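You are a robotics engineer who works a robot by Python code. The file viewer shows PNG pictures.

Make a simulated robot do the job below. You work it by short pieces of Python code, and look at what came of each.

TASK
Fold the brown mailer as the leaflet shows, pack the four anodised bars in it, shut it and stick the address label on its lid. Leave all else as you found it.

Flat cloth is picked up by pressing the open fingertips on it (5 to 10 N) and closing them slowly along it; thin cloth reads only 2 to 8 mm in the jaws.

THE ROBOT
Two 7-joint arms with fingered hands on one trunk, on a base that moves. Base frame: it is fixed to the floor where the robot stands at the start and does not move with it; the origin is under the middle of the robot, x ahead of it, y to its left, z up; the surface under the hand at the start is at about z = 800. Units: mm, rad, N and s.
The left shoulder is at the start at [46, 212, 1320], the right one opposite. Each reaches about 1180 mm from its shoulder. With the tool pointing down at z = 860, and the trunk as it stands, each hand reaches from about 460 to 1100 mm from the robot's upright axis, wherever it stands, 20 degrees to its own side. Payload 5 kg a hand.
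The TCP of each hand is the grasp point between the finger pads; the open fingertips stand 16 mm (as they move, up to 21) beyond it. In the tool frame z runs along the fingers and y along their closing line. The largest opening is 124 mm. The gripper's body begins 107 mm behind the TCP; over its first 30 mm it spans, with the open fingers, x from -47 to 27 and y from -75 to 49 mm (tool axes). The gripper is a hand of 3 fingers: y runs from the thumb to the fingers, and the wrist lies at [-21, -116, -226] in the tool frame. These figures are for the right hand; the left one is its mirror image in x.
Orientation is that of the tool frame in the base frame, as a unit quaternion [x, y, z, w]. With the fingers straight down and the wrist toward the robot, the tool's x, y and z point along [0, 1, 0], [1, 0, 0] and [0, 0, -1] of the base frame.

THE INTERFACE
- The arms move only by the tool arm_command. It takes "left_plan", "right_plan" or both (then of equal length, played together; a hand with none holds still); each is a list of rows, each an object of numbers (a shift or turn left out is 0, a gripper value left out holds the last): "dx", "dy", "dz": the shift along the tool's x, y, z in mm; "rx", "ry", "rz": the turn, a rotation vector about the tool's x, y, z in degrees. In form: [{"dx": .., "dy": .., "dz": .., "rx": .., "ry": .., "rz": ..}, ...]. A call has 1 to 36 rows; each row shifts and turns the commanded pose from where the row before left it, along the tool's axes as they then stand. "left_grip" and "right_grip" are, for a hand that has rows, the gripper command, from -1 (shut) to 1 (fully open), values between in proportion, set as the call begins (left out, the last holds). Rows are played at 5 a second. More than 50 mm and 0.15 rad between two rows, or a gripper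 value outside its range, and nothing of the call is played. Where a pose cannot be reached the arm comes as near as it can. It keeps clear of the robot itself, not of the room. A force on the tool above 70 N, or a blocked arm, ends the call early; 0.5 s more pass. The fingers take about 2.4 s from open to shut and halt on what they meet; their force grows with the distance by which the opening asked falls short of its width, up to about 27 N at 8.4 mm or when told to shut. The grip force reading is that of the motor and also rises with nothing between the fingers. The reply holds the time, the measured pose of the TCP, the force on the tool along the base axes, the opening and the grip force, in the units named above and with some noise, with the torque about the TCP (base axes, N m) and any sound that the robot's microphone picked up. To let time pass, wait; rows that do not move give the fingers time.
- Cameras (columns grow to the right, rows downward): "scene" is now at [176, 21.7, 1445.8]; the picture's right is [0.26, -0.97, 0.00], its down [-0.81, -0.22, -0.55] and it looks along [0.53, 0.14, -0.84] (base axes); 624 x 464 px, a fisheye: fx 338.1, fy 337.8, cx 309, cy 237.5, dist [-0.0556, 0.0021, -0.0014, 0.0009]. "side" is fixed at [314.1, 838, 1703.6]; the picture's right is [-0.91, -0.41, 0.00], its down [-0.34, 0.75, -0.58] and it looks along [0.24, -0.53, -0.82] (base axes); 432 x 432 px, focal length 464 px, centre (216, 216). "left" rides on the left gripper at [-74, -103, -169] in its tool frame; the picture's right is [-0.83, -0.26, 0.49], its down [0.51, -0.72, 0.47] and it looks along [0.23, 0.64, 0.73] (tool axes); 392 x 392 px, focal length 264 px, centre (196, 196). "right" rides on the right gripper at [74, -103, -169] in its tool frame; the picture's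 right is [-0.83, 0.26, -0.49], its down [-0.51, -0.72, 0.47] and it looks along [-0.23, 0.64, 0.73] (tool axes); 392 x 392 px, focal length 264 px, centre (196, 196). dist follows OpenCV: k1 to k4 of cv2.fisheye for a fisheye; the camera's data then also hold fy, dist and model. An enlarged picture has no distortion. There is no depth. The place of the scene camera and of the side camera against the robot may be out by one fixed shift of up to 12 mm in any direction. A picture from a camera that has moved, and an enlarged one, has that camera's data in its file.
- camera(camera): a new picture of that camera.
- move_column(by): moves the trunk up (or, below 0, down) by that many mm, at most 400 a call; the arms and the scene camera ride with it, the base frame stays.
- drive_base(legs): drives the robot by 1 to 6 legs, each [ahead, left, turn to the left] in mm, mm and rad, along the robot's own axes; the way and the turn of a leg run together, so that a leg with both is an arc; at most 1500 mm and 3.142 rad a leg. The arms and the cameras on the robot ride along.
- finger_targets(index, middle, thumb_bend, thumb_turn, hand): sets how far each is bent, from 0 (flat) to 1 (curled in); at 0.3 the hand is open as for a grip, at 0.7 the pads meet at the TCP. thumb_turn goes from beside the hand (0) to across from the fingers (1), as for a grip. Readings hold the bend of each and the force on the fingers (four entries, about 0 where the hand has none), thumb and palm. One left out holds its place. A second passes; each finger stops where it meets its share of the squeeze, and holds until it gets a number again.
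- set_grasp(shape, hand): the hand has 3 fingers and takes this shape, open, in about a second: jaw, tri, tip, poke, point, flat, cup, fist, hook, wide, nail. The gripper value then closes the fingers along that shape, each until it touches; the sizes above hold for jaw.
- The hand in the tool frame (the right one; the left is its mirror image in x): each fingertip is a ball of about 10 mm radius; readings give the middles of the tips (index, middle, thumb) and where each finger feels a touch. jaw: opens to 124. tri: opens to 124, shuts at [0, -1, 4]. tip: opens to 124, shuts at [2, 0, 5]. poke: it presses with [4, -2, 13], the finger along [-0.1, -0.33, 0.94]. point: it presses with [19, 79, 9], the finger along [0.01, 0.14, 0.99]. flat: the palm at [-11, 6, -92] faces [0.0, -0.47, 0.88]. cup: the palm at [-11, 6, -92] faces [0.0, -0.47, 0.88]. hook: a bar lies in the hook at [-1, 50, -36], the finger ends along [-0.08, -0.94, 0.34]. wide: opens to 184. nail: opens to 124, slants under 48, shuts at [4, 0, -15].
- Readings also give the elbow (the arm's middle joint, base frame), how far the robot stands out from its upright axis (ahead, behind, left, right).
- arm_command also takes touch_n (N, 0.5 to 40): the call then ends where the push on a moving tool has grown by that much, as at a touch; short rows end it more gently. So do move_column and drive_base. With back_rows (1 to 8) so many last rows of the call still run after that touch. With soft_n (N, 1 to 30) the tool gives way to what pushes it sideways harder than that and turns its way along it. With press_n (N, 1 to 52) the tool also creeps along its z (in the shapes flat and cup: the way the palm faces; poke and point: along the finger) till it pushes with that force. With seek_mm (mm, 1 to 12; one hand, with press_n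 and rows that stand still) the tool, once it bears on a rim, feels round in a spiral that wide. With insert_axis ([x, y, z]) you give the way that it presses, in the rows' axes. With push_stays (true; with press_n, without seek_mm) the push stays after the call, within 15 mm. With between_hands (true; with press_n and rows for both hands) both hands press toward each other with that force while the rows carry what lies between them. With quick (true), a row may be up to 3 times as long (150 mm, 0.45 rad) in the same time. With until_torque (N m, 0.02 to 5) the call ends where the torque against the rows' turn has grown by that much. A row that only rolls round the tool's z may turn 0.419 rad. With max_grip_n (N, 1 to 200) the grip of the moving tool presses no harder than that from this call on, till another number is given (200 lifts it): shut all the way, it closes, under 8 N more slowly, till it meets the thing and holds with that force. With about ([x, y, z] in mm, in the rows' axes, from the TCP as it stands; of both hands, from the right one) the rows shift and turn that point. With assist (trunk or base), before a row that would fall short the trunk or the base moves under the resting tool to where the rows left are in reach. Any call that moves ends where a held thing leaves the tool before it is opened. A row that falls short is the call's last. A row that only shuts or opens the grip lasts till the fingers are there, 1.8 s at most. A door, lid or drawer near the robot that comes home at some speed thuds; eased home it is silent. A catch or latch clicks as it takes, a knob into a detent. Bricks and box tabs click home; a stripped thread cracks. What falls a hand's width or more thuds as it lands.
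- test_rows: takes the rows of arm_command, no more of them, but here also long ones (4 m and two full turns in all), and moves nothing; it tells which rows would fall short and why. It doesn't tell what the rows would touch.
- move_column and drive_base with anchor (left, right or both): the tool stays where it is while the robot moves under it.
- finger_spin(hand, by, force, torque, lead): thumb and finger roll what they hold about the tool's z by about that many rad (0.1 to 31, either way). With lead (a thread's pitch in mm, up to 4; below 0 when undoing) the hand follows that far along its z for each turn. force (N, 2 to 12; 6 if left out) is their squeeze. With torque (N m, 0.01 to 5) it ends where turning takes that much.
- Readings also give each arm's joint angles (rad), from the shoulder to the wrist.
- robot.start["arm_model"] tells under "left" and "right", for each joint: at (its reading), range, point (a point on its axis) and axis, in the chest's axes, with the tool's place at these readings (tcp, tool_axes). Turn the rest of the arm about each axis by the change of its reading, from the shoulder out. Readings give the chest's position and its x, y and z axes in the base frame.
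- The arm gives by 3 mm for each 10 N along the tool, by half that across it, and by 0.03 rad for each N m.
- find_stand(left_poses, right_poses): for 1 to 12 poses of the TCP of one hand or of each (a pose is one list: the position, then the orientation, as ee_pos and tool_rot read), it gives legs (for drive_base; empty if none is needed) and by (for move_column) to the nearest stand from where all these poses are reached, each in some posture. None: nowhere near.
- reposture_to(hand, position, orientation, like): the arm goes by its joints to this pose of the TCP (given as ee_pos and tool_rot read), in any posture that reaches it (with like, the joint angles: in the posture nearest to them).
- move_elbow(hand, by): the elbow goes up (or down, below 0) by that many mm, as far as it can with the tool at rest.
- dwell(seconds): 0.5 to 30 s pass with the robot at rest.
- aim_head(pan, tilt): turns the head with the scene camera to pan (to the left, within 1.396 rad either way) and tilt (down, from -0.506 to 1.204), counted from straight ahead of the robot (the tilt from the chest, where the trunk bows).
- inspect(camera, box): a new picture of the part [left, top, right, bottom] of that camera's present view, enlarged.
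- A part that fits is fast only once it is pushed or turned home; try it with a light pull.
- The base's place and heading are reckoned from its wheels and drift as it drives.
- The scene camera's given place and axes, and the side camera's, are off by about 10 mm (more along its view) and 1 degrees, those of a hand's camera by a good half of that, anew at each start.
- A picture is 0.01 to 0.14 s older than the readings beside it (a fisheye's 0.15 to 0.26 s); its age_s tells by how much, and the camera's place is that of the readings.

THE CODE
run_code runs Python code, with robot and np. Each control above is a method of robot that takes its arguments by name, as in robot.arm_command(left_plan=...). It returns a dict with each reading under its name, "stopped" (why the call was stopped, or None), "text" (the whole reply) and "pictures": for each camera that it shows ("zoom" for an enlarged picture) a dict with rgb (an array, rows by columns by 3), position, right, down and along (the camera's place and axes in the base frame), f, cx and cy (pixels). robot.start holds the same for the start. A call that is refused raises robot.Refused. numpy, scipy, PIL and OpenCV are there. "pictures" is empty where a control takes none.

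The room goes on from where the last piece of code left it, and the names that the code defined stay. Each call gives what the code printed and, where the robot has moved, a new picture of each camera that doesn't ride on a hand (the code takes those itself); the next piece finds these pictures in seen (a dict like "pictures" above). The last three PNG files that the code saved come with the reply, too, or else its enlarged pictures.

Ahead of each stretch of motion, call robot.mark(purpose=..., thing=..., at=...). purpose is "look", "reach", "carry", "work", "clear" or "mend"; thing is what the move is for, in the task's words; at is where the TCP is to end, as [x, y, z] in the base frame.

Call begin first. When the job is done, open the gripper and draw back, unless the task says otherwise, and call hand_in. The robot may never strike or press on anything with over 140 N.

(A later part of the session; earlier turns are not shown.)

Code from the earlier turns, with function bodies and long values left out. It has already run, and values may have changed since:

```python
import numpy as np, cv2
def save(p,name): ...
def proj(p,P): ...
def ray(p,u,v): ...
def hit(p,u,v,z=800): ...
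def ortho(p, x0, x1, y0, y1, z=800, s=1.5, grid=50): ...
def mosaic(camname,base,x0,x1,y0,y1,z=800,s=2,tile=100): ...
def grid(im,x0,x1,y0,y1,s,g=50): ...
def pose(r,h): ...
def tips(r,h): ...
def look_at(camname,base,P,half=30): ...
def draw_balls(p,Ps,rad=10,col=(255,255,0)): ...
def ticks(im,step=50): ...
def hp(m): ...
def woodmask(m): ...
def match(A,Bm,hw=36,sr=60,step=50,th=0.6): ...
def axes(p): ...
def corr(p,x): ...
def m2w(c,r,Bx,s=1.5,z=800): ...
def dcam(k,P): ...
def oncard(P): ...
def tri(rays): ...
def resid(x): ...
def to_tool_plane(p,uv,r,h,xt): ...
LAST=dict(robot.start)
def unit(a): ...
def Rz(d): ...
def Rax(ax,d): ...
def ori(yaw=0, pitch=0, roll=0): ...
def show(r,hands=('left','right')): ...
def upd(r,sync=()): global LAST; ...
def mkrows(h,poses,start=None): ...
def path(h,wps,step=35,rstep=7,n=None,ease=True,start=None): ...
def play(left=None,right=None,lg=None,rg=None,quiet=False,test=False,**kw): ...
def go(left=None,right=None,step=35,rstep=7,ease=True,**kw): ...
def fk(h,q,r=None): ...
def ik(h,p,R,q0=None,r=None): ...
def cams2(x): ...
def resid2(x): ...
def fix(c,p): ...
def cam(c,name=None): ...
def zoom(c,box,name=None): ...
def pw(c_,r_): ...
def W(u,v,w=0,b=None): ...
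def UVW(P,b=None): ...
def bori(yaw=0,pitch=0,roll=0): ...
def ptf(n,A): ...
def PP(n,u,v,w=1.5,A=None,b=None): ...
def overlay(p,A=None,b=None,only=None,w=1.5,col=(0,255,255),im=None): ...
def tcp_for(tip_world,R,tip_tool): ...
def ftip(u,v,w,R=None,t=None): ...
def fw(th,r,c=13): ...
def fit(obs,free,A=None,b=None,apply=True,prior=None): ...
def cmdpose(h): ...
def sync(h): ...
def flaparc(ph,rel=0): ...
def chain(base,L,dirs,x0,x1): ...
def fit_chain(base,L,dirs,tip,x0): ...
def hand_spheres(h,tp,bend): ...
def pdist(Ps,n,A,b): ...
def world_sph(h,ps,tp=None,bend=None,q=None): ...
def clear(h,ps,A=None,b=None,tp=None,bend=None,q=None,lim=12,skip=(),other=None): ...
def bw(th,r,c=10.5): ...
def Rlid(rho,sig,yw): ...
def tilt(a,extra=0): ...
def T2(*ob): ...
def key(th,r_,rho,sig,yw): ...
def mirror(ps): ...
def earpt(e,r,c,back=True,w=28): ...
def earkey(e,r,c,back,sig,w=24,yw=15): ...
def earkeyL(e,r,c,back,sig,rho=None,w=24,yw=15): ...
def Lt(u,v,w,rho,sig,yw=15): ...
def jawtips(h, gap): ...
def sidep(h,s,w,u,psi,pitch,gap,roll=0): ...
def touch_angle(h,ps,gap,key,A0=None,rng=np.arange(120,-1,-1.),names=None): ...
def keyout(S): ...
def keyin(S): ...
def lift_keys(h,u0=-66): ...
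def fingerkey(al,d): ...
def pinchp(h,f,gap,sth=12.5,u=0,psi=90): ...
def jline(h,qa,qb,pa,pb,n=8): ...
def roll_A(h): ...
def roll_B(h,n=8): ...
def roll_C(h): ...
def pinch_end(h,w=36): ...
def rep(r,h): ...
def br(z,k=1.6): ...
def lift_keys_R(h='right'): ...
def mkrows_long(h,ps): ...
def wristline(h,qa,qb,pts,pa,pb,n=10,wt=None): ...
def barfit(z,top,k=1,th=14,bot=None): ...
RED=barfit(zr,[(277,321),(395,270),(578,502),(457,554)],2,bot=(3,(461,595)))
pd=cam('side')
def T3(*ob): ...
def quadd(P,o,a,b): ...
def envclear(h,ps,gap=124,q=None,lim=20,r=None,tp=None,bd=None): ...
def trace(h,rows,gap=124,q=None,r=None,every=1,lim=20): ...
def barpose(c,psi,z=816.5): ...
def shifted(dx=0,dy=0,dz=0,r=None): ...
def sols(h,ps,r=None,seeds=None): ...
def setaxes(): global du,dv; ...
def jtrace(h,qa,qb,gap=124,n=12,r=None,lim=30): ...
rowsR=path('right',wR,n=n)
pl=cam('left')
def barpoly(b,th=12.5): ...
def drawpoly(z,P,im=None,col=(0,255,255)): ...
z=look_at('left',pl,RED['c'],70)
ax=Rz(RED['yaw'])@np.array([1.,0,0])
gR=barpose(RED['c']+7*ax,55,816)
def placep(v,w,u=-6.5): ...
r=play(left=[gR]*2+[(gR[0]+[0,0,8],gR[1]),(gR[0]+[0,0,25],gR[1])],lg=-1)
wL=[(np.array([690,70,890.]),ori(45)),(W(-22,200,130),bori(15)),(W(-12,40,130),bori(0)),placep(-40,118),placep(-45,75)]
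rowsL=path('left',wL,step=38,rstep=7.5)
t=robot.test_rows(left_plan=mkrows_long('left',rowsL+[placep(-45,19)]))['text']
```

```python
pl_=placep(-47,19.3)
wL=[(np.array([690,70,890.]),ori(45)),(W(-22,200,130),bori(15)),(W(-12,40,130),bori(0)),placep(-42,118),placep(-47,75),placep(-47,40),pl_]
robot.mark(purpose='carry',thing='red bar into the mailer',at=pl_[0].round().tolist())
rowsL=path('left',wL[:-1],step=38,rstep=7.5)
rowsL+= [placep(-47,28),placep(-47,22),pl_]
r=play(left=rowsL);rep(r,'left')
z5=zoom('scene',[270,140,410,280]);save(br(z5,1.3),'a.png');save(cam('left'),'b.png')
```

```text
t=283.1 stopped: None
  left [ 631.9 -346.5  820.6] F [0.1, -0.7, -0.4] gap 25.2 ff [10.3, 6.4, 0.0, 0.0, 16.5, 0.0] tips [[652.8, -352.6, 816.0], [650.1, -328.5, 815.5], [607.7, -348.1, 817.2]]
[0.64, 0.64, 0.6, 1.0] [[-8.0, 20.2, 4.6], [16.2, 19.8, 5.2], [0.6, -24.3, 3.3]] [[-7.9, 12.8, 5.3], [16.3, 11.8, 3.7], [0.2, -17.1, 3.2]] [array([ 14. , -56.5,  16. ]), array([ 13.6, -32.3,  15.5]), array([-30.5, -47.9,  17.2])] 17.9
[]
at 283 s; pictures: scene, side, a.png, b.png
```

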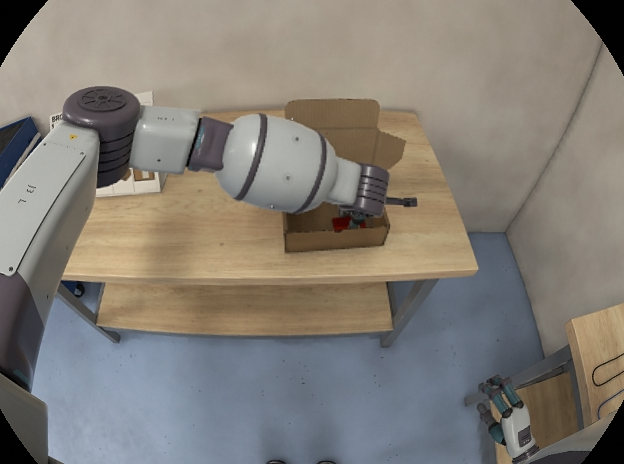

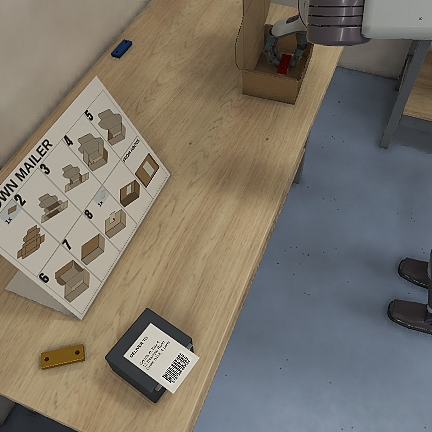

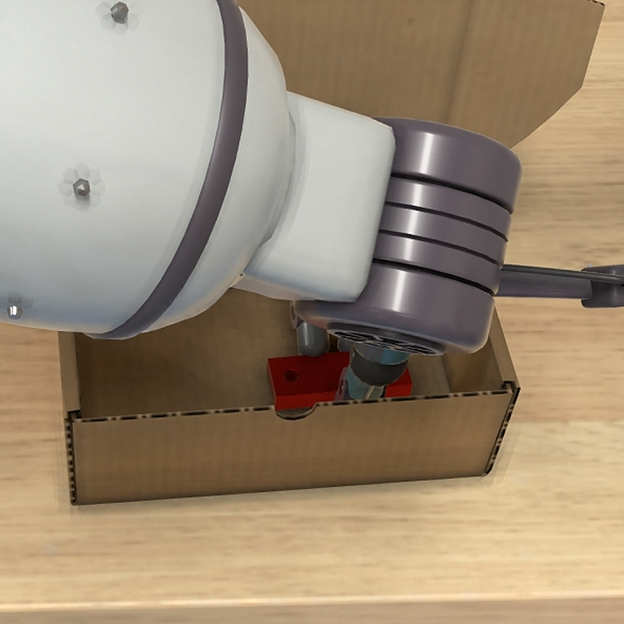

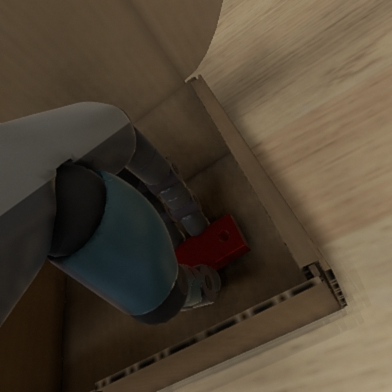

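```python
p_=placep(-47,18)
robot.mark(purpose='clear',thing='red bar',at=placep(-40,125)[0].round().tolist())
r=play(left=[p_,p_,p_]+path('left',[placep(-47,70),placep(-40,122)],n=4,start=p_),lg=39/62-1,max_grip_n=200);assert r['stopped'] is None
robot.mark(purpose='reach',thing='blue bar',at=[1080,-213,816])
r=go(left=[(W(-30,60,150),bori(0)),(np.array([590,-75,955.]),ori(0))],step=38,lg=1);assert r['stopped'] is None
r=robot.drive_base(legs=[[234,110,0]]);upd(r);show(r);print(r['robot x, y, heading'],r['left_elbow']);sync('left');sync('right')
ps=cam('scene')
```

```text
t=284.9 stopped: None
  left [ 631.8 -338.6  922.4] F [0.9, 1.1, 0.4] gap 39.8 ff [0.1, 0.0, 0.0, 0.0, 0.0, 0.0] tips [[661.1, -344.5, 917.4], [661.1, -319.6, 917.7], [600.7, -341.2, 919.1]]
t=287.2 stopped: None
  left [588.2 -75.  954. ] F [-0.8, 0.1, 0.0] gap 114.6 ff [0.0, 0.0, 0.2, 0.0, 0.1, 0.0] tips [[659.7, -83.8, 949.9], [660.7, -59.2, 948.9], [516.1, -75.7, 951.0]]
t=290.0 stopped: None
  left [820.7  30.1 954.9] F [-0.2, 0.5, 0.7] gap 114.6 ff [0.0, 0.1, 0.0, 0.0, 0.0, 0.0] tips [[892.2, 21.2, 950.8], [893.2, 45.8, 949.8], [748.6, 29.5, 951.9]]
  right [ 401.3 -517.7  790.2] F [-0.9, -0.1, -0.5] gap 46.9 ff [0.0, 0.1, 0.0, 0.1, 0.1, 0.0] tips [[422.7, -501.8, 813.3], [429.6, -525.9, 813.9], [382.7, -523.2, 761.3]]
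[147.4, -118.6, -0.005] [539.3, 428.8, 1347.9]
at 295 s; pictures: scene, side
```

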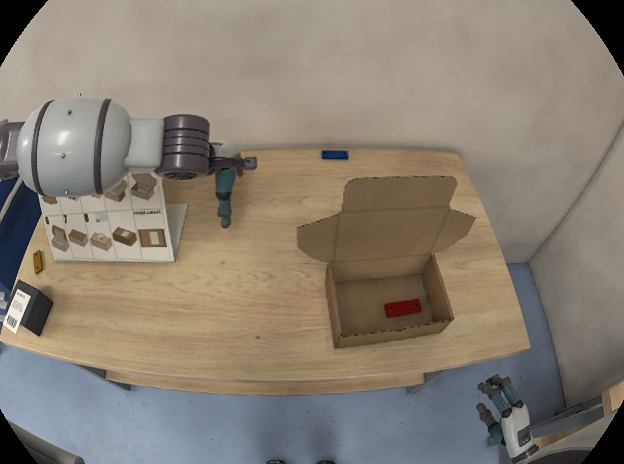

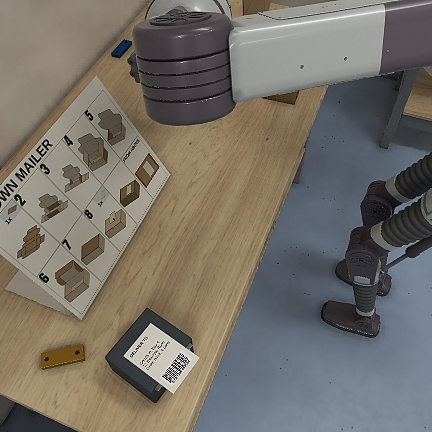

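```python
zb2=zoom('scene',[300,125,370,195]);save(zb2,'a.png')
z5=zoom('scene',[290,170,480,360]);save(overlay(z5,only=['front','back','lid','tuck','flapL','flapR','outL','outR']),'b.png')
pl=cam('left');save(cv2.resize(pl['rgb'],(784,784),interpolation=cv2.INTER_CUBIC),'c.png')
print(hit(ps,510,263,0),hit(ps,528,262,0))
```

```text
[ 1230.95 -1348.28     0.  ] [ 1233.83 -1503.4      0.  ]
at 299 s; pictures: a.png, b.png, c.png
```

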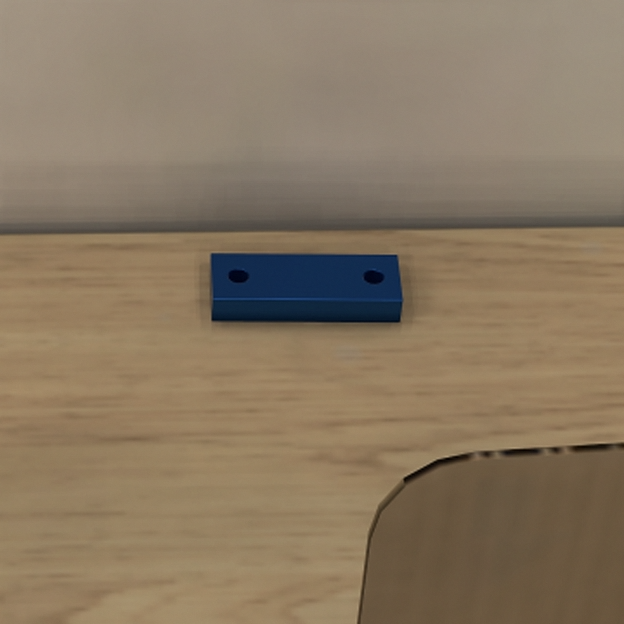

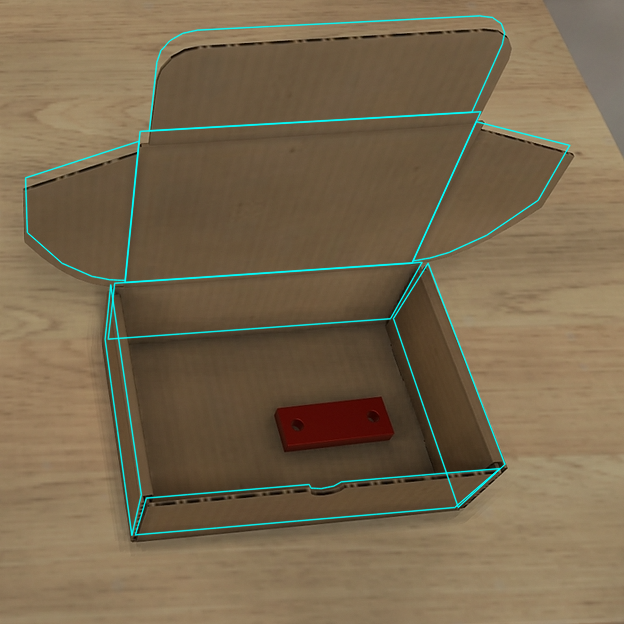

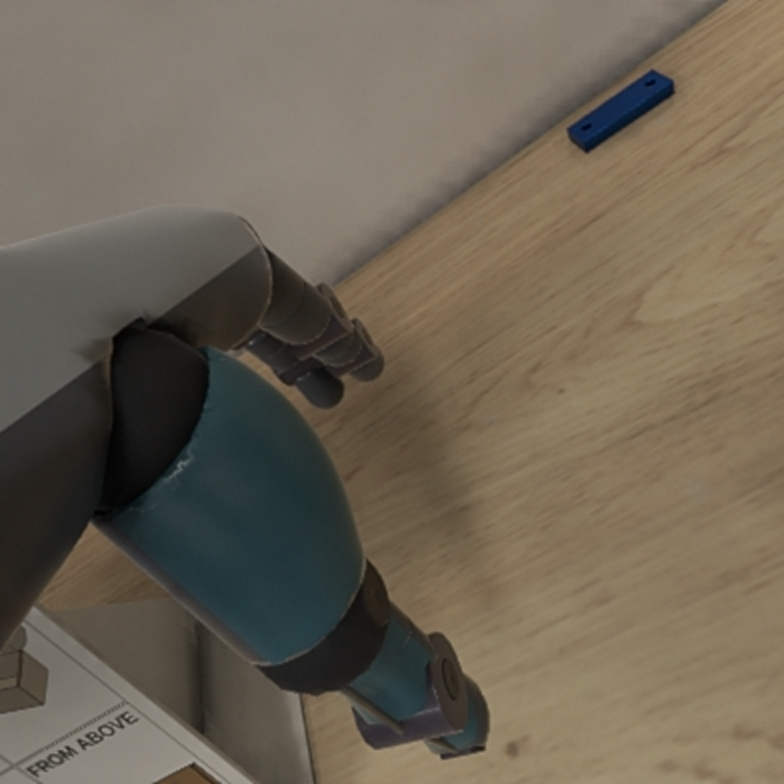

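```python
BLUE=barfit(zb2,[(211,254),(398,255),(402,299),(212,298)],1,th=12.5,bot=(2,(401,321)));print(BLUE)
print(hit(zb2,300,231), hit(pl,569/2,131/2,812.5))
fit([(z5,'base',(-78.5,117.5,0),(132,542)),(z5,'base',(-78.5,-117.5,0),(462,512)),(z5,'front',(-156.5,115,0),(146,503)),(z5,'front',(-156.5,-115,0),(500,474)),(z5,'back',(157,115,3),(117,286)),(z5,'lid',(298,107.4,3),(141,153)),(z5,'lid',(298,-107.4,3),(481,127)),(z5,'flapL',(274,178,3),(24,189)),(z5,'flapR',(274,-178,3),(573,155))],['x','y','yaw','front','back','lid','flapL','flapR']);setaxes()
bx,by=BLUE['c'][:2]
d0=(np.array([bx+14.5+9.3+6-71.5,by-3,817.5]),ori(1))
wL=[(np.array([950,-100,935.]),ori(0)),(d0[0]+[-4,8,70],d0[1]),(d0[0]+[0,0,35],d0[1])]
rowsL=path('left',wL,step=38);q=trace('left',rowsL+[d0],124,every=3,lim=25)
print(robot.test_rows(left_plan=mkrows_long('left',rowsL+[d0]))['text'])
```

```text
{'c': array([1126.3, -212.4,  812.5]), 'yaw': np.float64(-89.2), 'L': array([80.5, 28.5, 80.4, 28.4]), 'th': np.float64(11.8)}
[1171.71 -212.9   800.  ] [1136.24 -174.1   812.5 ]
{'x': 631.1, 'y': -297.5, 'yaw': 5.4, 'front': 89.4, 'back': 86.9, 'lid': -0.3, 'flapL': 2.5, 'flapR': 2.8} res mm [0.2 2.2 0.7 0.7 2.  0.7 2.5 1.1 0.7]
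0 [832.  18. 954.] [ 2.   0.8 -2.   2.   0.8 -1.1  1.6] err 0 wr 541 elb [ 552.  415. 1349.] []
3 [906. -59. 944.] [ 2.   0.6 -2.   1.8  0.8 -1.   1.5] err 0 wr 626 elb [ 613.  331. 1340.] []
6 [ 993. -136.  926.] [ 1.9  0.4 -2.   1.5  0.9 -1.   1.4] err 0 wr 731 elb [ 656.  232. 1316.] []
9 [1078. -203.  893.] [ 1.8  0.1 -1.9  1.   1.  -0.9  1.2] err 0 wr 838 elb [ 674.  117. 1270.] ['wall-middle2 14']
10 [1083. -212.  871.] [ 1.8  0.1 -1.9  0.9  1.  -0.9  1.2] err 0 wr 852 elb [ 672.   98. 1253.] ['wall-middle2 9']
11 [1085. -215.  852.] [ 1.8  0.1 -1.9  0.9  1.  -0.8  1.2] err 0 wr 859 elb [ 670.   88. 1240.] ['wall-middle2 8']
12 [1085. -215.  818.] [ 1.7  0.  -2.   0.8  1.  -0.8  1.2] err 0 wr 869 elb [ 665.   76. 1217.] ['wall-middle2 8']
every row is in reach
left fingertips at the last pose, as now bent (base frame): [[1156.0, -223.0, 813.0], [1156.0, -198.0, 812.0], [1012.0, -216.0, 815.0]]
at 301 s; pictures: scene, side
```

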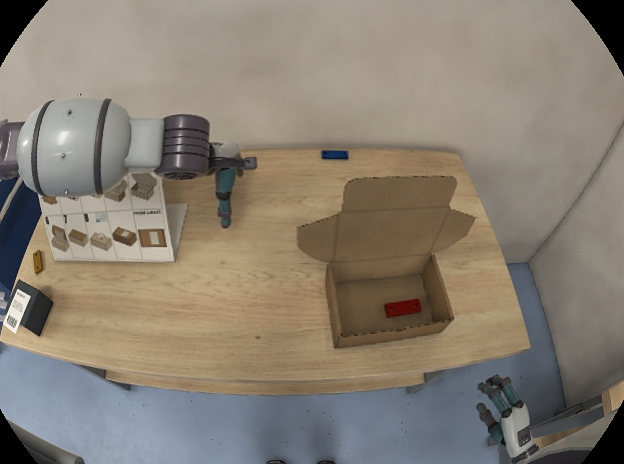

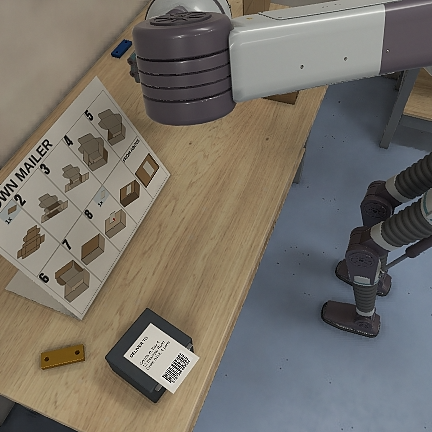

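```python
d0=(np.array([1083,by-3.5,816.7]),ori(1))
wL=[(np.array([950,-100,935.]),ori(0)),(d0[0]+[-8,10,70],d0[1]),(d0[0]+[0,0,30],d0[1])]
rowsL=path('left',wL,step=38)+[(d0[0]+[0,0,16],d0[1])]
robot.mark(purpose='reach',thing='blue bar',at=d0[0].round().tolist())
r=play(left=rowsL);assert r['stopped'] is None
pl=cam('left');z=look_at('left',pl,BLUE['c'],70);save(cv2.resize(drawpoly(z,barpoly(BLUE)),(700,700)),'a.png')
```

```text
t=304.5 stopped: None
  left [1082.9 -217.2  833.2] F [-0.6, -0.1, 0.6] gap 114.6 ff [0.0, 0.0, 0.1, 0.0, 0.0, 0.0] tips [[1154.5, -225.0, 829.0], [1155.1, -200.4, 828.1], [1010.8, -218.9, 830.3]]
at 306 s; pictures: scene, side, a.png
```

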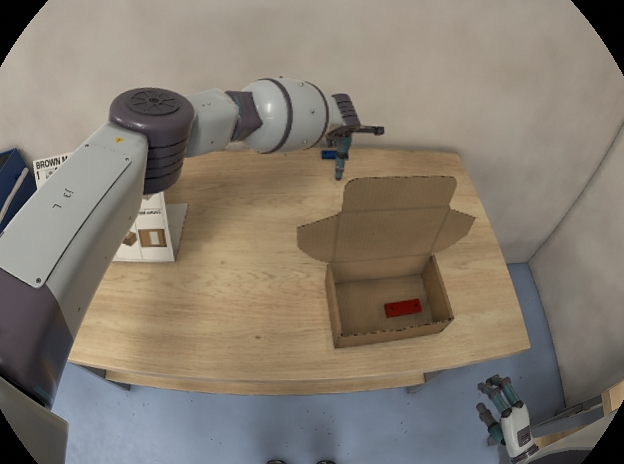

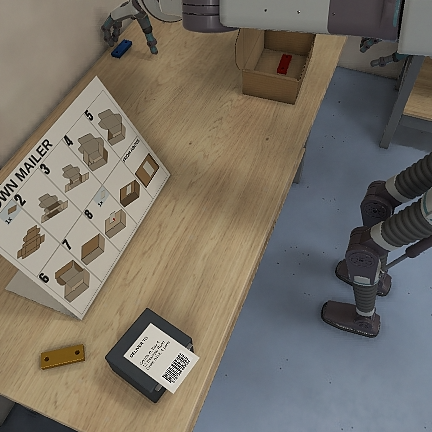

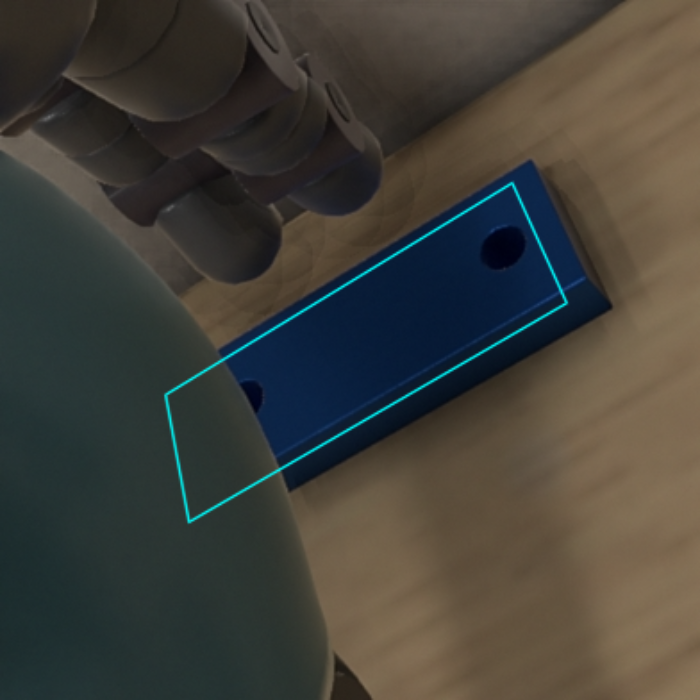

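```python
rb=barfit(z5,[(276,409),(383,398),(392,430),(284,441)],1,th=15.5);print(UVW(rb['c']),rb['yaw'])
d0=(np.array([1084.5,by-5,816.3]),ori(1));d1=(d0[0]+[-46,0,0],d0[1])
rows=[(d0[0]+[0,0,8],d0[1]),(d0[0]+[0,0,1.5],d0[1]),d0]+path('left',[d1],n=5,start=d0)
robot.mark(purpose='work',thing='blue bar (draw it off the wall)',at=d1[0].round().tolist())
r=play(left=rows);print(r.get('left_touch'));assert r['stopped'] is None
pl=cam('left');B2=dict(BLUE,c=np.array([r['left_ee_pos'][0]+71.5-9.3-14.5,by-3,812.5]))
z=look_at('left',pl,B2['c'],70);save(cv2.resize(drawpoly(z,barpoly(B2)),(700,700)),'a.png')
```

```text
[ -7.63 -41.47  15.5 ] -83.4
t=308.3 stopped: None
  left [1038.8 -217.2  816.2] F [0.4, -0.5, 0.4] gap 114.5 ff [0.1, 0.1, 0.0, 0.0, 0.1, 0.1] tips [[1111.4, -225.1, 812.1], [1111.1, -200.4, 811.5], [966.7, -218.9, 812.9]]
None
at 310 s; pictures: scene, side, a.png
```

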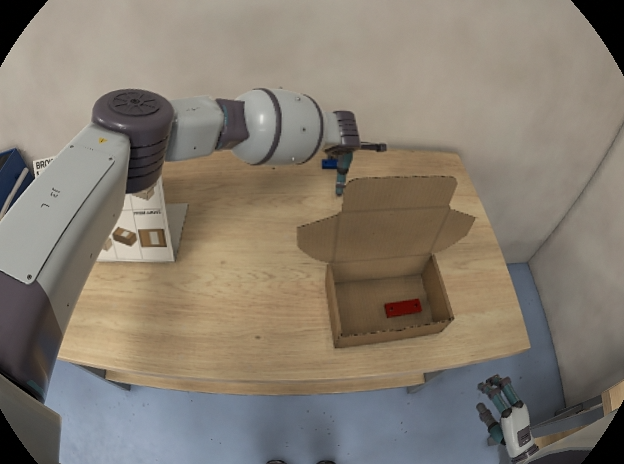

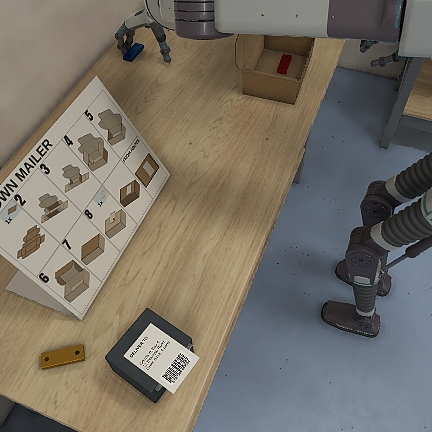

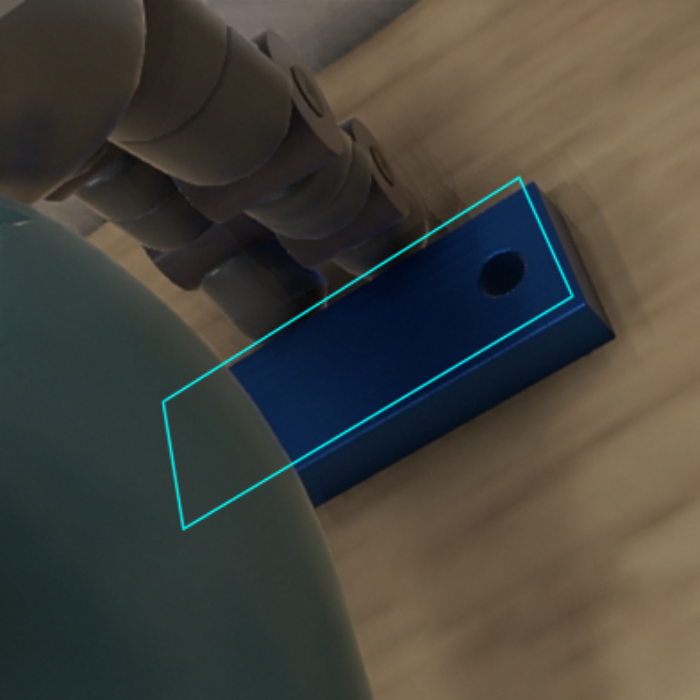

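```python
gB=(np.array([1084.5,-218.5,816.3]),ori(1))
rows=[(d1[0]+(gB[0]-d1[0])*min(1,(i+1.4)/9),gB[1]) for i in range(9)]+[gB]*4
robot.mark(purpose='reach',thing='blue bar',at=gB[0].round().tolist())
r=play(left=rows,lg=-1,max_grip_n=18);rep(r,'left');assert r['stopped'] is None
pl_=placep(43,19.3)
wL=[(gB[0]+[-5,3,30],gB[1]),(np.array([960,-90,910.]),ori(0)),(np.array([760,-15,935.]),ori(0)),(W(-12,235,135),bori(0)),(W(-14,110,132),bori(0)),placep(48,112),placep(43,70),placep(43,40)]
rowsL=path('left',wL,step=38,rstep=7.5)+[placep(43,28),placep(43,22),pl_];print(len(rowsL))
q=trace('left',rowsL,29,every=5,lim=8)
t=robot.test_rows(left_plan=mkrows_long('left',rowsL))['text'];print(t)
save(cam('left'),'b.png')
```

```text
t=313.2 stopped: None
  left [1084.1 -218.8  816.5] F [0.4, 0.3, 1.4] gap 37.6 ff [1.4, 0.0, 0.0, 0.0, 0.1, 0.1] tips [[1107.9, -226.0, 811.0], [1111.2, -203.5, 811.9], [1050.2, -219.5, 812.0]]
[0.61, 0.59, 0.56, 1.0] [[-7.6, 23.6, 5.6], [14.8, 27.3, 4.8], [-0.1, -33.9, 4.3]] [[-12.3, 22.3, 13.9], None, None] [array([481.3,  26.5,  11. ]), array([486.7,  48.6,  11.9]), array([424.6,  38.4,  12. ])] 0.1
[]
28
0 [1082. -217.  834.] [ 1.7  0.1 -2.   0.9  1.  -0.8  1.2] err 0 wr 862 elb [ 668.   82. 1229.] []
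5 [ 977. -102.  906.] [ 1.9  0.4 -2.   1.5  0.9 -1.   1.5] err 0 wr 712 elb [ 645.  263. 1308.] []
10 [812. -22. 933.] [ 2.   0.7 -2.   2.1  0.7 -1.1  1.6] err 0 wr 533 elb [ 574.  389. 1331.] []
15 [614. -47. 935.] [ 1.9  0.7 -2.1  2.5  0.6 -1.5  2. ] err 1 wr 363 elb [ 581.  379. 1297.] []
16 [597. -63. 935.] [ 1.9  0.6 -2.1  2.5  0.6 -1.6  2.1] err 6 wr 363 elb [ 600.  351. 1293.] []
20 [ 610. -208.  930.] [ 1.8  0.3 -1.9  2.3  0.7 -1.7  2.2] err 0 wr 446 elb [ 662.  198. 1264.] []
25 [ 621. -255.  828.] [ 1.7  0.2 -2.   2.1  0.6 -1.6  2.2] err 0 wr 528 elb [ 659.  143. 1200.] []
26 [ 621. -255.  822.] [ 1.7  0.2 -2.   2.1  0.6 -1.6  2.2] err 0 wr 531 elb [ 658.  143. 1197.] ['base-middletip 4']
27 [ 621. -255.  819.] [ 1.7  0.2 -2.   2.1  0.6 -1.6  2.2] err 0 wr 532 elb [ 658.  142. 1195.] ['base-middletip 2']
every row is in reach
left fingertips at the last pose, as now bent (base frame): [[640.0, -261.0, 814.0], [642.0, -238.0, 814.0], [592.0, -258.0, 815.0]]
at 313 s; pictures: scene, side, b.png
```

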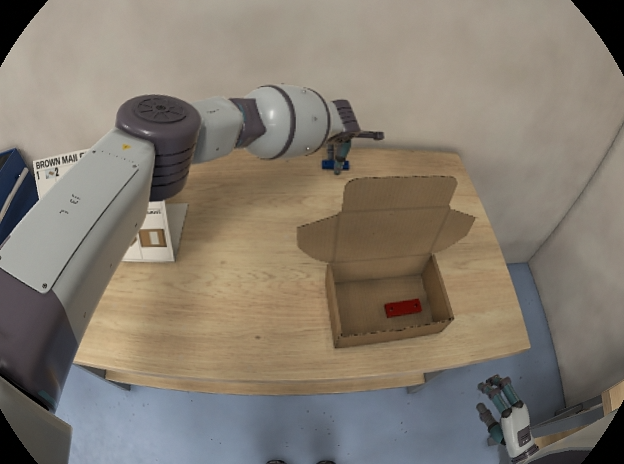

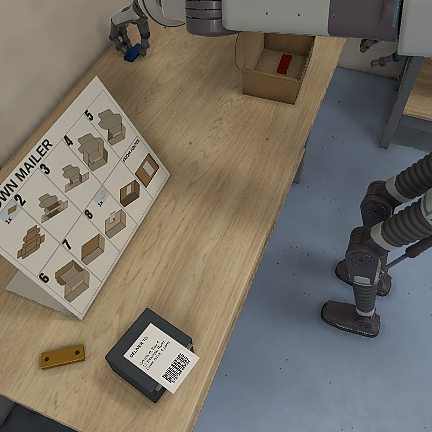

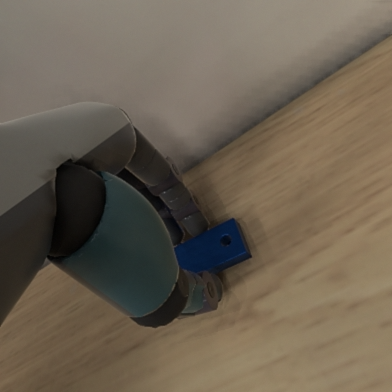

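```python
robot.mark(purpose='carry',thing='blue bar into the mailer',at=pl_[0].round().tolist())
r=play(left=[gB]*5+[(gB[0]+[0,0,7],gB[1]),(gB[0]+[-4,3,22],gB[1])],lg=-1);rep(r,'left');assert r['stopped'] is None
assert 23<r['left_finger_gap']<31 and r['left_gripper_force']>10
tpy=np.array(r['left_fingertips'])[:,1];off=((tpy[0]+tpy[1])/2-8+tpy[2]+7)/2;print('bar y in tool',off)
wL=[(np.array([960,-90,900.]),ori(0)),(np.array([770,-20,915.]),ori(-8)),(W(0,235,122),bori(-15)),(W(-12,120,125),bori(-4)),placep(50,112),placep(44,70),placep(44,40)]
pl_=placep(44,18.3)
rowsL=path('left',wL,step=38,rstep=7.5)+[placep(44,27),placep(44,21),pl_];print(len(rowsL))
q=trace('left',rowsL,29,every=50,lim=8)
t=robot.test_rows(left_plan=mkrows_long('left',rowsL))['text'];print(t)
```

```text
t=315.4 stopped: None
  left [1079.4 -214.6  838.1] F [-0.4, -0.1, -1.0] gap 21.6 ff [13.4, 6.4, 0.0, 0.0, 19.7, 0.1] tips [[1096.6, -222.8, 833.3], [1098.9, -198.5, 832.7], [1052.3, -216.0, 833.5]]
[0.65, 0.64, 0.6, 1.0] [[-8.5, 17.0, 4.9], [15.8, 19.7, 5.5], [-0.9, -27.1, 4.4]] [[-8.8, 9.9, 5.3], [15.4, 13.9, 5.3], [-0.4, -18.9, 4.0]] [array([470.4,  30.7,  33.3]), array([475. ,  54.8,  32.7]), array([427. ,  41.7,  33.5])] 18.0
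[]
Traceback (most recent call last):
  File "code158", line 3, in <module>
    assert 23<r['left_finger_gap']<31 and r['left_gripper_force']>10
           ^^^^^^^^^^^^^^^^^^^^^^^^^^^^^^^^^^^^^^^^^^^^^^^^^^^^^^^^^
AssertionError
at 315 s; pictures: scene, side
```

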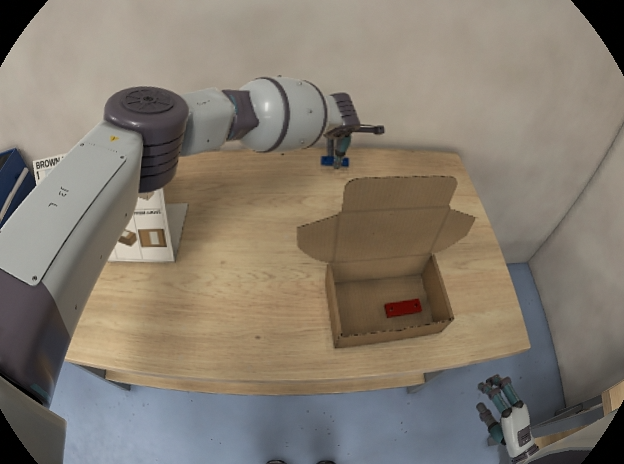

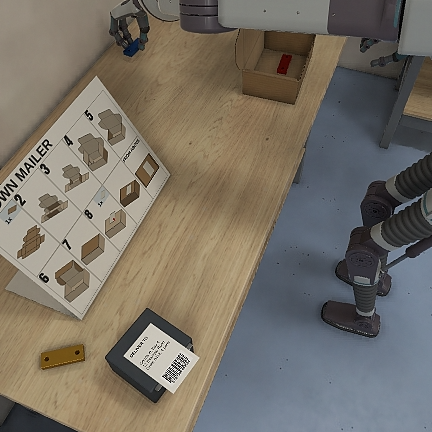

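```python
pl=cam('left');p,R=pose(LAST,'left');B2=dict(c=p+R@np.array([0,-4,0]),yaw=-89)
z=look_at('left',pl,B2['c'],70);save(cv2.resize(drawpoly(z,barpoly(B2,th=p[2]-800-4)),(700,700)),'a.png')
wL=[(np.array([960,-90,900.]),ori(0)),(np.array([770,-20,915.]),ori(-8)),(W(0,235,122),bori(-15)),(W(-12,120,125),bori(-4)),placep(50,112),placep(44,70),placep(44,40)]
pl_=placep(44,18.6)
rowsL=path('left',wL,step=38,rstep=7.5)+[placep(44,27),placep(44,21),pl_];print(len(rowsL))
q=trace('left',rowsL,29,every=50,lim=8)
t=robot.test_rows(left_plan=mkrows_long('left',rowsL))['text'];print(t)
```

```text
26
0 [1071. -201.  846.] [ 1.8  0.1 -1.9  1.   1.  -0.9  1.3] err 0 wr 844 elb [ 669.  111. 1241.] []
24 [ 621. -254.  821.] [ 1.6  0.2 -2.   2.1  0.5 -1.7  2.1] err 0 wr 531 elb [ 650.  154. 1175.] ['base-middletip 4']
25 [ 621. -254.  819.] [ 1.6  0.2 -2.   2.1  0.5 -1.7  2.1] err 0 wr 532 elb [ 649.  154. 1173.] ['base-middletip 1']
every row is in reach
left fingertips at the last pose, as now bent (base frame): [[638.0, -262.0, 813.0], [639.0, -236.0, 813.0], [594.0, -257.0, 814.0]]
at 315 s; pictures: scene, side, a.png
```

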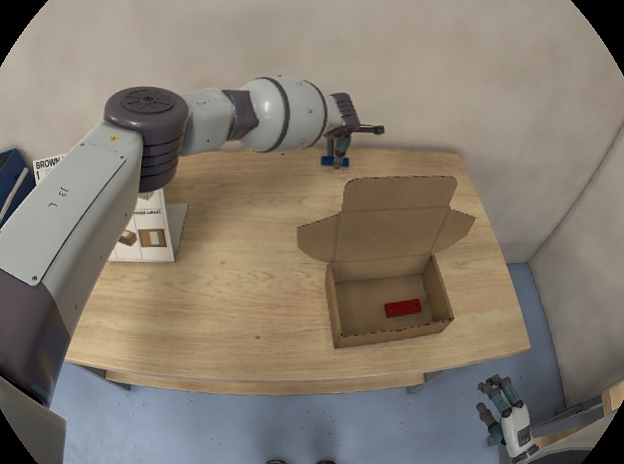

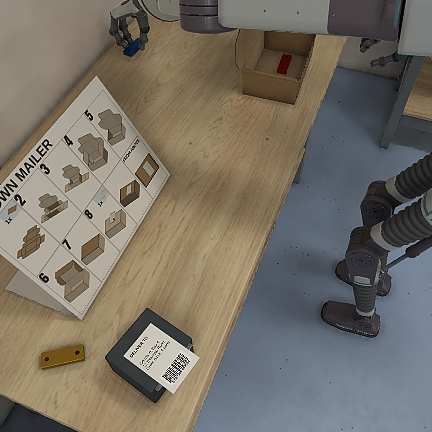

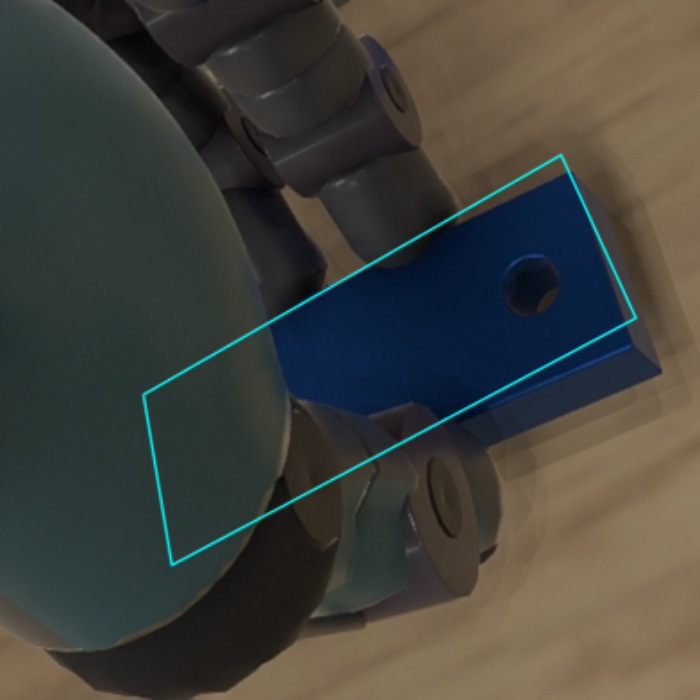

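```python
def placep(v,w,u=-6.5,psi=0): return (W(u,v,w),bori(psi,0))
wL=[(np.array([960,-90,900.]),ori(0)),(np.array([770,-20,915.]),ori(-8)),(W(0,235,122),bori(-15)),(W(-12,120,125),bori(-4)),placep(51,112),placep(46,70,psi=2),placep(46,40,psi=3)]
pl_=placep(46,18.6,psi=3)
rowsL=path('left',wL,step=38,rstep=7.5)+[placep(46,27,psi=3),placep(46,21,psi=3),pl_]
robot.mark(purpose='carry',thing='blue bar into the mailer',at=pl_[0].round().tolist())
r=play(left=rowsL);rep(r,'left')
zg=zoom('side',[28,320,100,392]);save(cv2.resize(zg['rgb'],(864,864),interpolation=cv2.INTER_CUBIC),'a.png')
save(cam('left'),'b.png')
zd=zoom('side',[95,295,215,415]);save(cv2.resize(zd['rgb'],(864,864),interpolation=cv2.INTER_CUBIC),'c.png')
```

```text
t=320.8 stopped: None
  left [ 621.2 -252.2  818.9] F [-0.2, 0.8, 6.8] gap 21.1 ff [18.5, 4.5, 0.0, 0.1, 19.8, 0.0] tips [[639.3, -256.9, 813.9], [637.4, -234.3, 814.7], [594.5, -257.1, 814.5]]
[0.65, 0.65, 0.61, 1.0] [[-7.3, 17.2, 5.0], [15.3, 18.7, 4.1], [-0.9, -27.1, 4.4]] [[-8.7, 12.0, 7.5], [15.0, 11.6, 4.8], [-0.4, -18.6, 4.1]] [array([11.9, 39.7, 13.9]), array([12.2, 62.3, 14.7]), array([-32.6,  43.6,  14.5])] 17.1
[]
at 321 s; pictures: scene, side, a.png, b.png, c.png
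```

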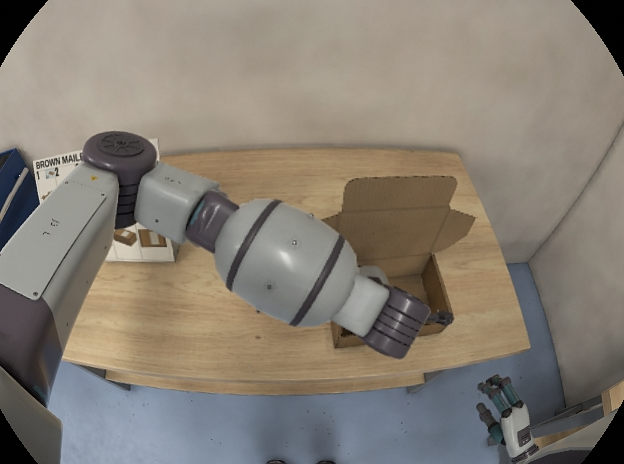

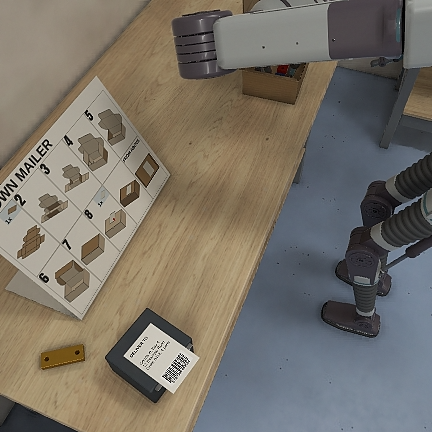

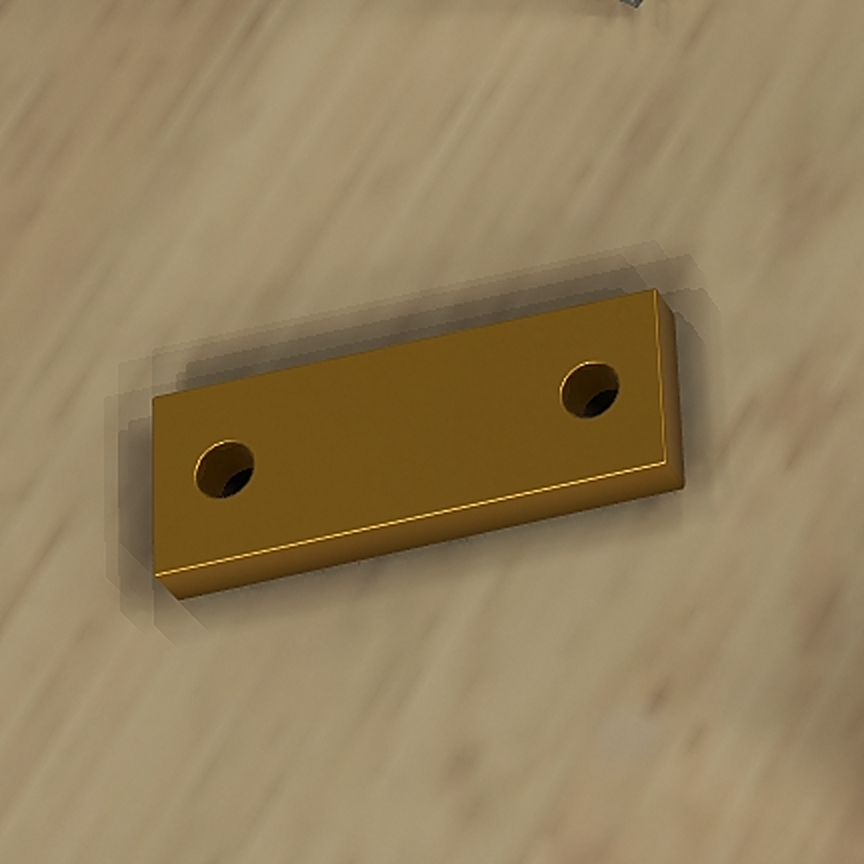

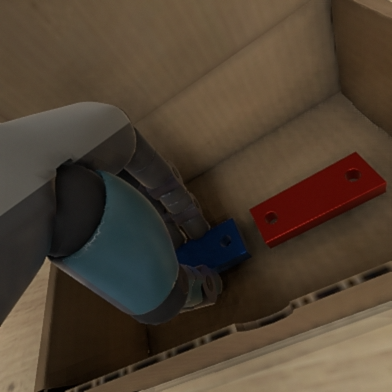

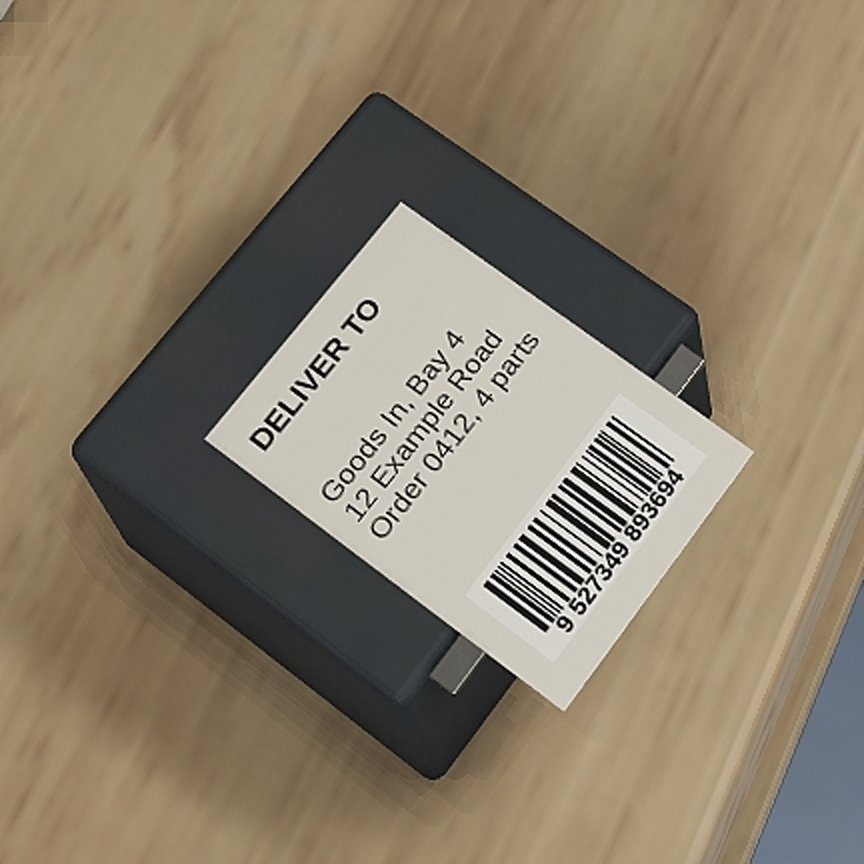

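```python
GOLD=barfit(zg,[(153,398),(656,289),(666,462),(154,575)],2,th=12.5,bot=(3,(180,600)));print(GOLD)
def height(z,top,bot,k=2):
    B=hit(z,bot[0]/k,bot[1]/k,800);dd=ray(z,top[0]/k,top[1]/k);t=((B-z['position'])[:2]@dd[:2])/(dd[:2]@dd[:2]);return (z['position']+dd*t).round(1),B.round(1)
print(height(zd,(70,455),(130,547)),height(zd,(397,708),(438,782)))
for H in (60,70,80):
    L_=np.array([hit(zd,u/2,v/2,800+H) for u,v in ((205,438),(401,202),(754,452),(565,711))]);print(H,L_.round(1).tolist(),[round(np.linalg.norm(L_[i]-L_[i-1]),1) for i in range(4)])
print([hit(zd,u/2,v/2,870).round() for u,v in ((70,450),(377,90),(697,315),(397,708))])
print(hit(pd,0,390),hit(pd,40,431),hit(pd,0,200),hit(pd,0,300))
```

```text
{'c': array([717.4, 686.2, 812.5]), 'yaw': np.float64(37.0), 'L': array([80.1, 29.1, 80.1, 29.1]), 'th': np.float64(12.8)}
(array([617. , 669.2, 874.3]), array([616.6, 668.6, 800. ])) (array([514.3, 688.8, 871.8]), array([513.4, 687.5, 800. ]))
60 [[593.4, 648.7, 860.0], [578.7, 573.3, 860.0], [465.4, 595.5, 860.0], [479.9, 670.7, 860.0]] [np.float64(115.7), np.float64(76.8), np.float64(115.5), np.float64(76.7)]
70 [[590.1, 650.9, 870.0], [575.6, 576.5, 870.0], [463.6, 598.4, 870.0], [477.9, 672.7, 870.0]] [np.float64(114.3), np.float64(75.8), np.float64(114.1), np.float64(75.7)]
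80 [[586.7, 653.2, 880.0], [572.4, 579.7, 880.0], [461.8, 601.3, 880.0], [475.9, 674.7, 880.0]] [np.float64(112.9), np.float64(74.9), np.float64(112.7), np.float64(74.8)]
[array([619., 667., 870.]), array([597., 552., 870.]), array([492., 572., 870.]), array([515., 688., 870.])]
[791.53 785.4  800.  ] [679.48 812.86 800.  ] [1088.11  425.64  800.  ] [912.68 638.45 800.  ]
at 321 s; pictures: none, as the robot has not moved
```

```python
psB=cam('scene');zc=zoom('scene',[0,120,120,330]);save(zc,'a.png')
psA=dict(psB);psA['position']=psB['position']-np.array([231.4,106.8,0])
print(psB['position'],T3((psA,(35,118)),(psB,(18,149))))
for zt in (800,900,1000): print(zt,hit(psB,18,149,zt).round(),hit(psA,35,118,zt).round())
```

```text
[ 337.96 -123.58 1464.66] (array([1064.5,  918.2,  986.1]), np.float64(6.6))
800 [1360. 1350.  800.] [1420. 1337.  800.]
900 [1206. 1128.  900.] [1223. 1101.  900.]
1000 [1052.  907. 1000.] [1025.  865. 1000.]
at 321 s; pictures: a.png
```

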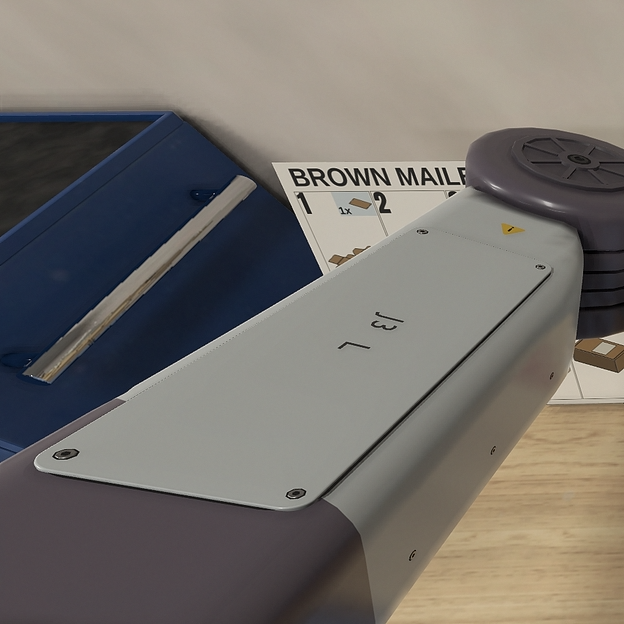

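```python
p_=placep(46,19.5,psi=3)
wL=[placep(46,75,psi=2),placep(52,125),(W(-14,150,150),bori(-22)),(np.array([632,-30,962.]),ori(-50))]
rows=[p_,p_,p_]+path('left',wL,step=36,rstep=7.5,start=p_)
q=trace('left',rows,40,every=50,lim=5)
t=robot.test_rows(left_plan=mkrows_long('left',rows))['text'];print(t);assert 'every row is in reach' in t
robot.mark(purpose='clear',thing='blue bar',at=[632,-30,962])
r=play(left=rows,lg=40/62-1,max_grip_n=200);assert r['stopped'] is None
z5=zoom('scene',[310,250,470,360]);save(z5,'a.png')
print(r['left_elbow'],r['stands out'])
```

```text
0 [ 620. -252.  820.] [ 1.6  0.2 -2.   2.1  0.6 -1.7  2.2] err 0 wr 534 elb [ 651.  148. 1176.] ['base-middletip 2']
1 [ 620. -252.  820.] [ 1.6  0.2 -2.   2.1  0.6 -1.7  2.2] err 0 wr 534 elb [ 651.  148. 1176.] ['base-middletip 2']
2 [ 620. -252.  820.] [ 1.6  0.2 -2.   2.1  0.6 -1.7  2.2] err 0 wr 534 elb [ 651.  148. 1176.] ['base-middletip 2']
14 [632. -30. 962.] [ 2.2  0.9 -2.3  2.4  0.8 -0.7  1. ] err 0 wr 401 elb [ 495.  464. 1380.] []
every row is in reach
left fingertips at the last pose, as now bent (base frame): [[637.0, -48.0, 957.0], [656.0, -35.0, 958.0], [614.0, -10.0, 958.0]]
t=326.1 stopped: None
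  left [632.3 -29.4 960.9] F [0.7, 0.0, 0.1] gap 41.0 ff [0.0, 0.0, 0.1, 0.0, 0.0, 0.0] tips [[645.8, -57.2, 955.4], [663.2, -42.4, 956.0], [612.6, -6.8, 957.6]]
[492.3, 471.9, 1362.3] [552.0, 260.0, 678.0, 767.0]
at 326 s; pictures: scene, side, a.png
```

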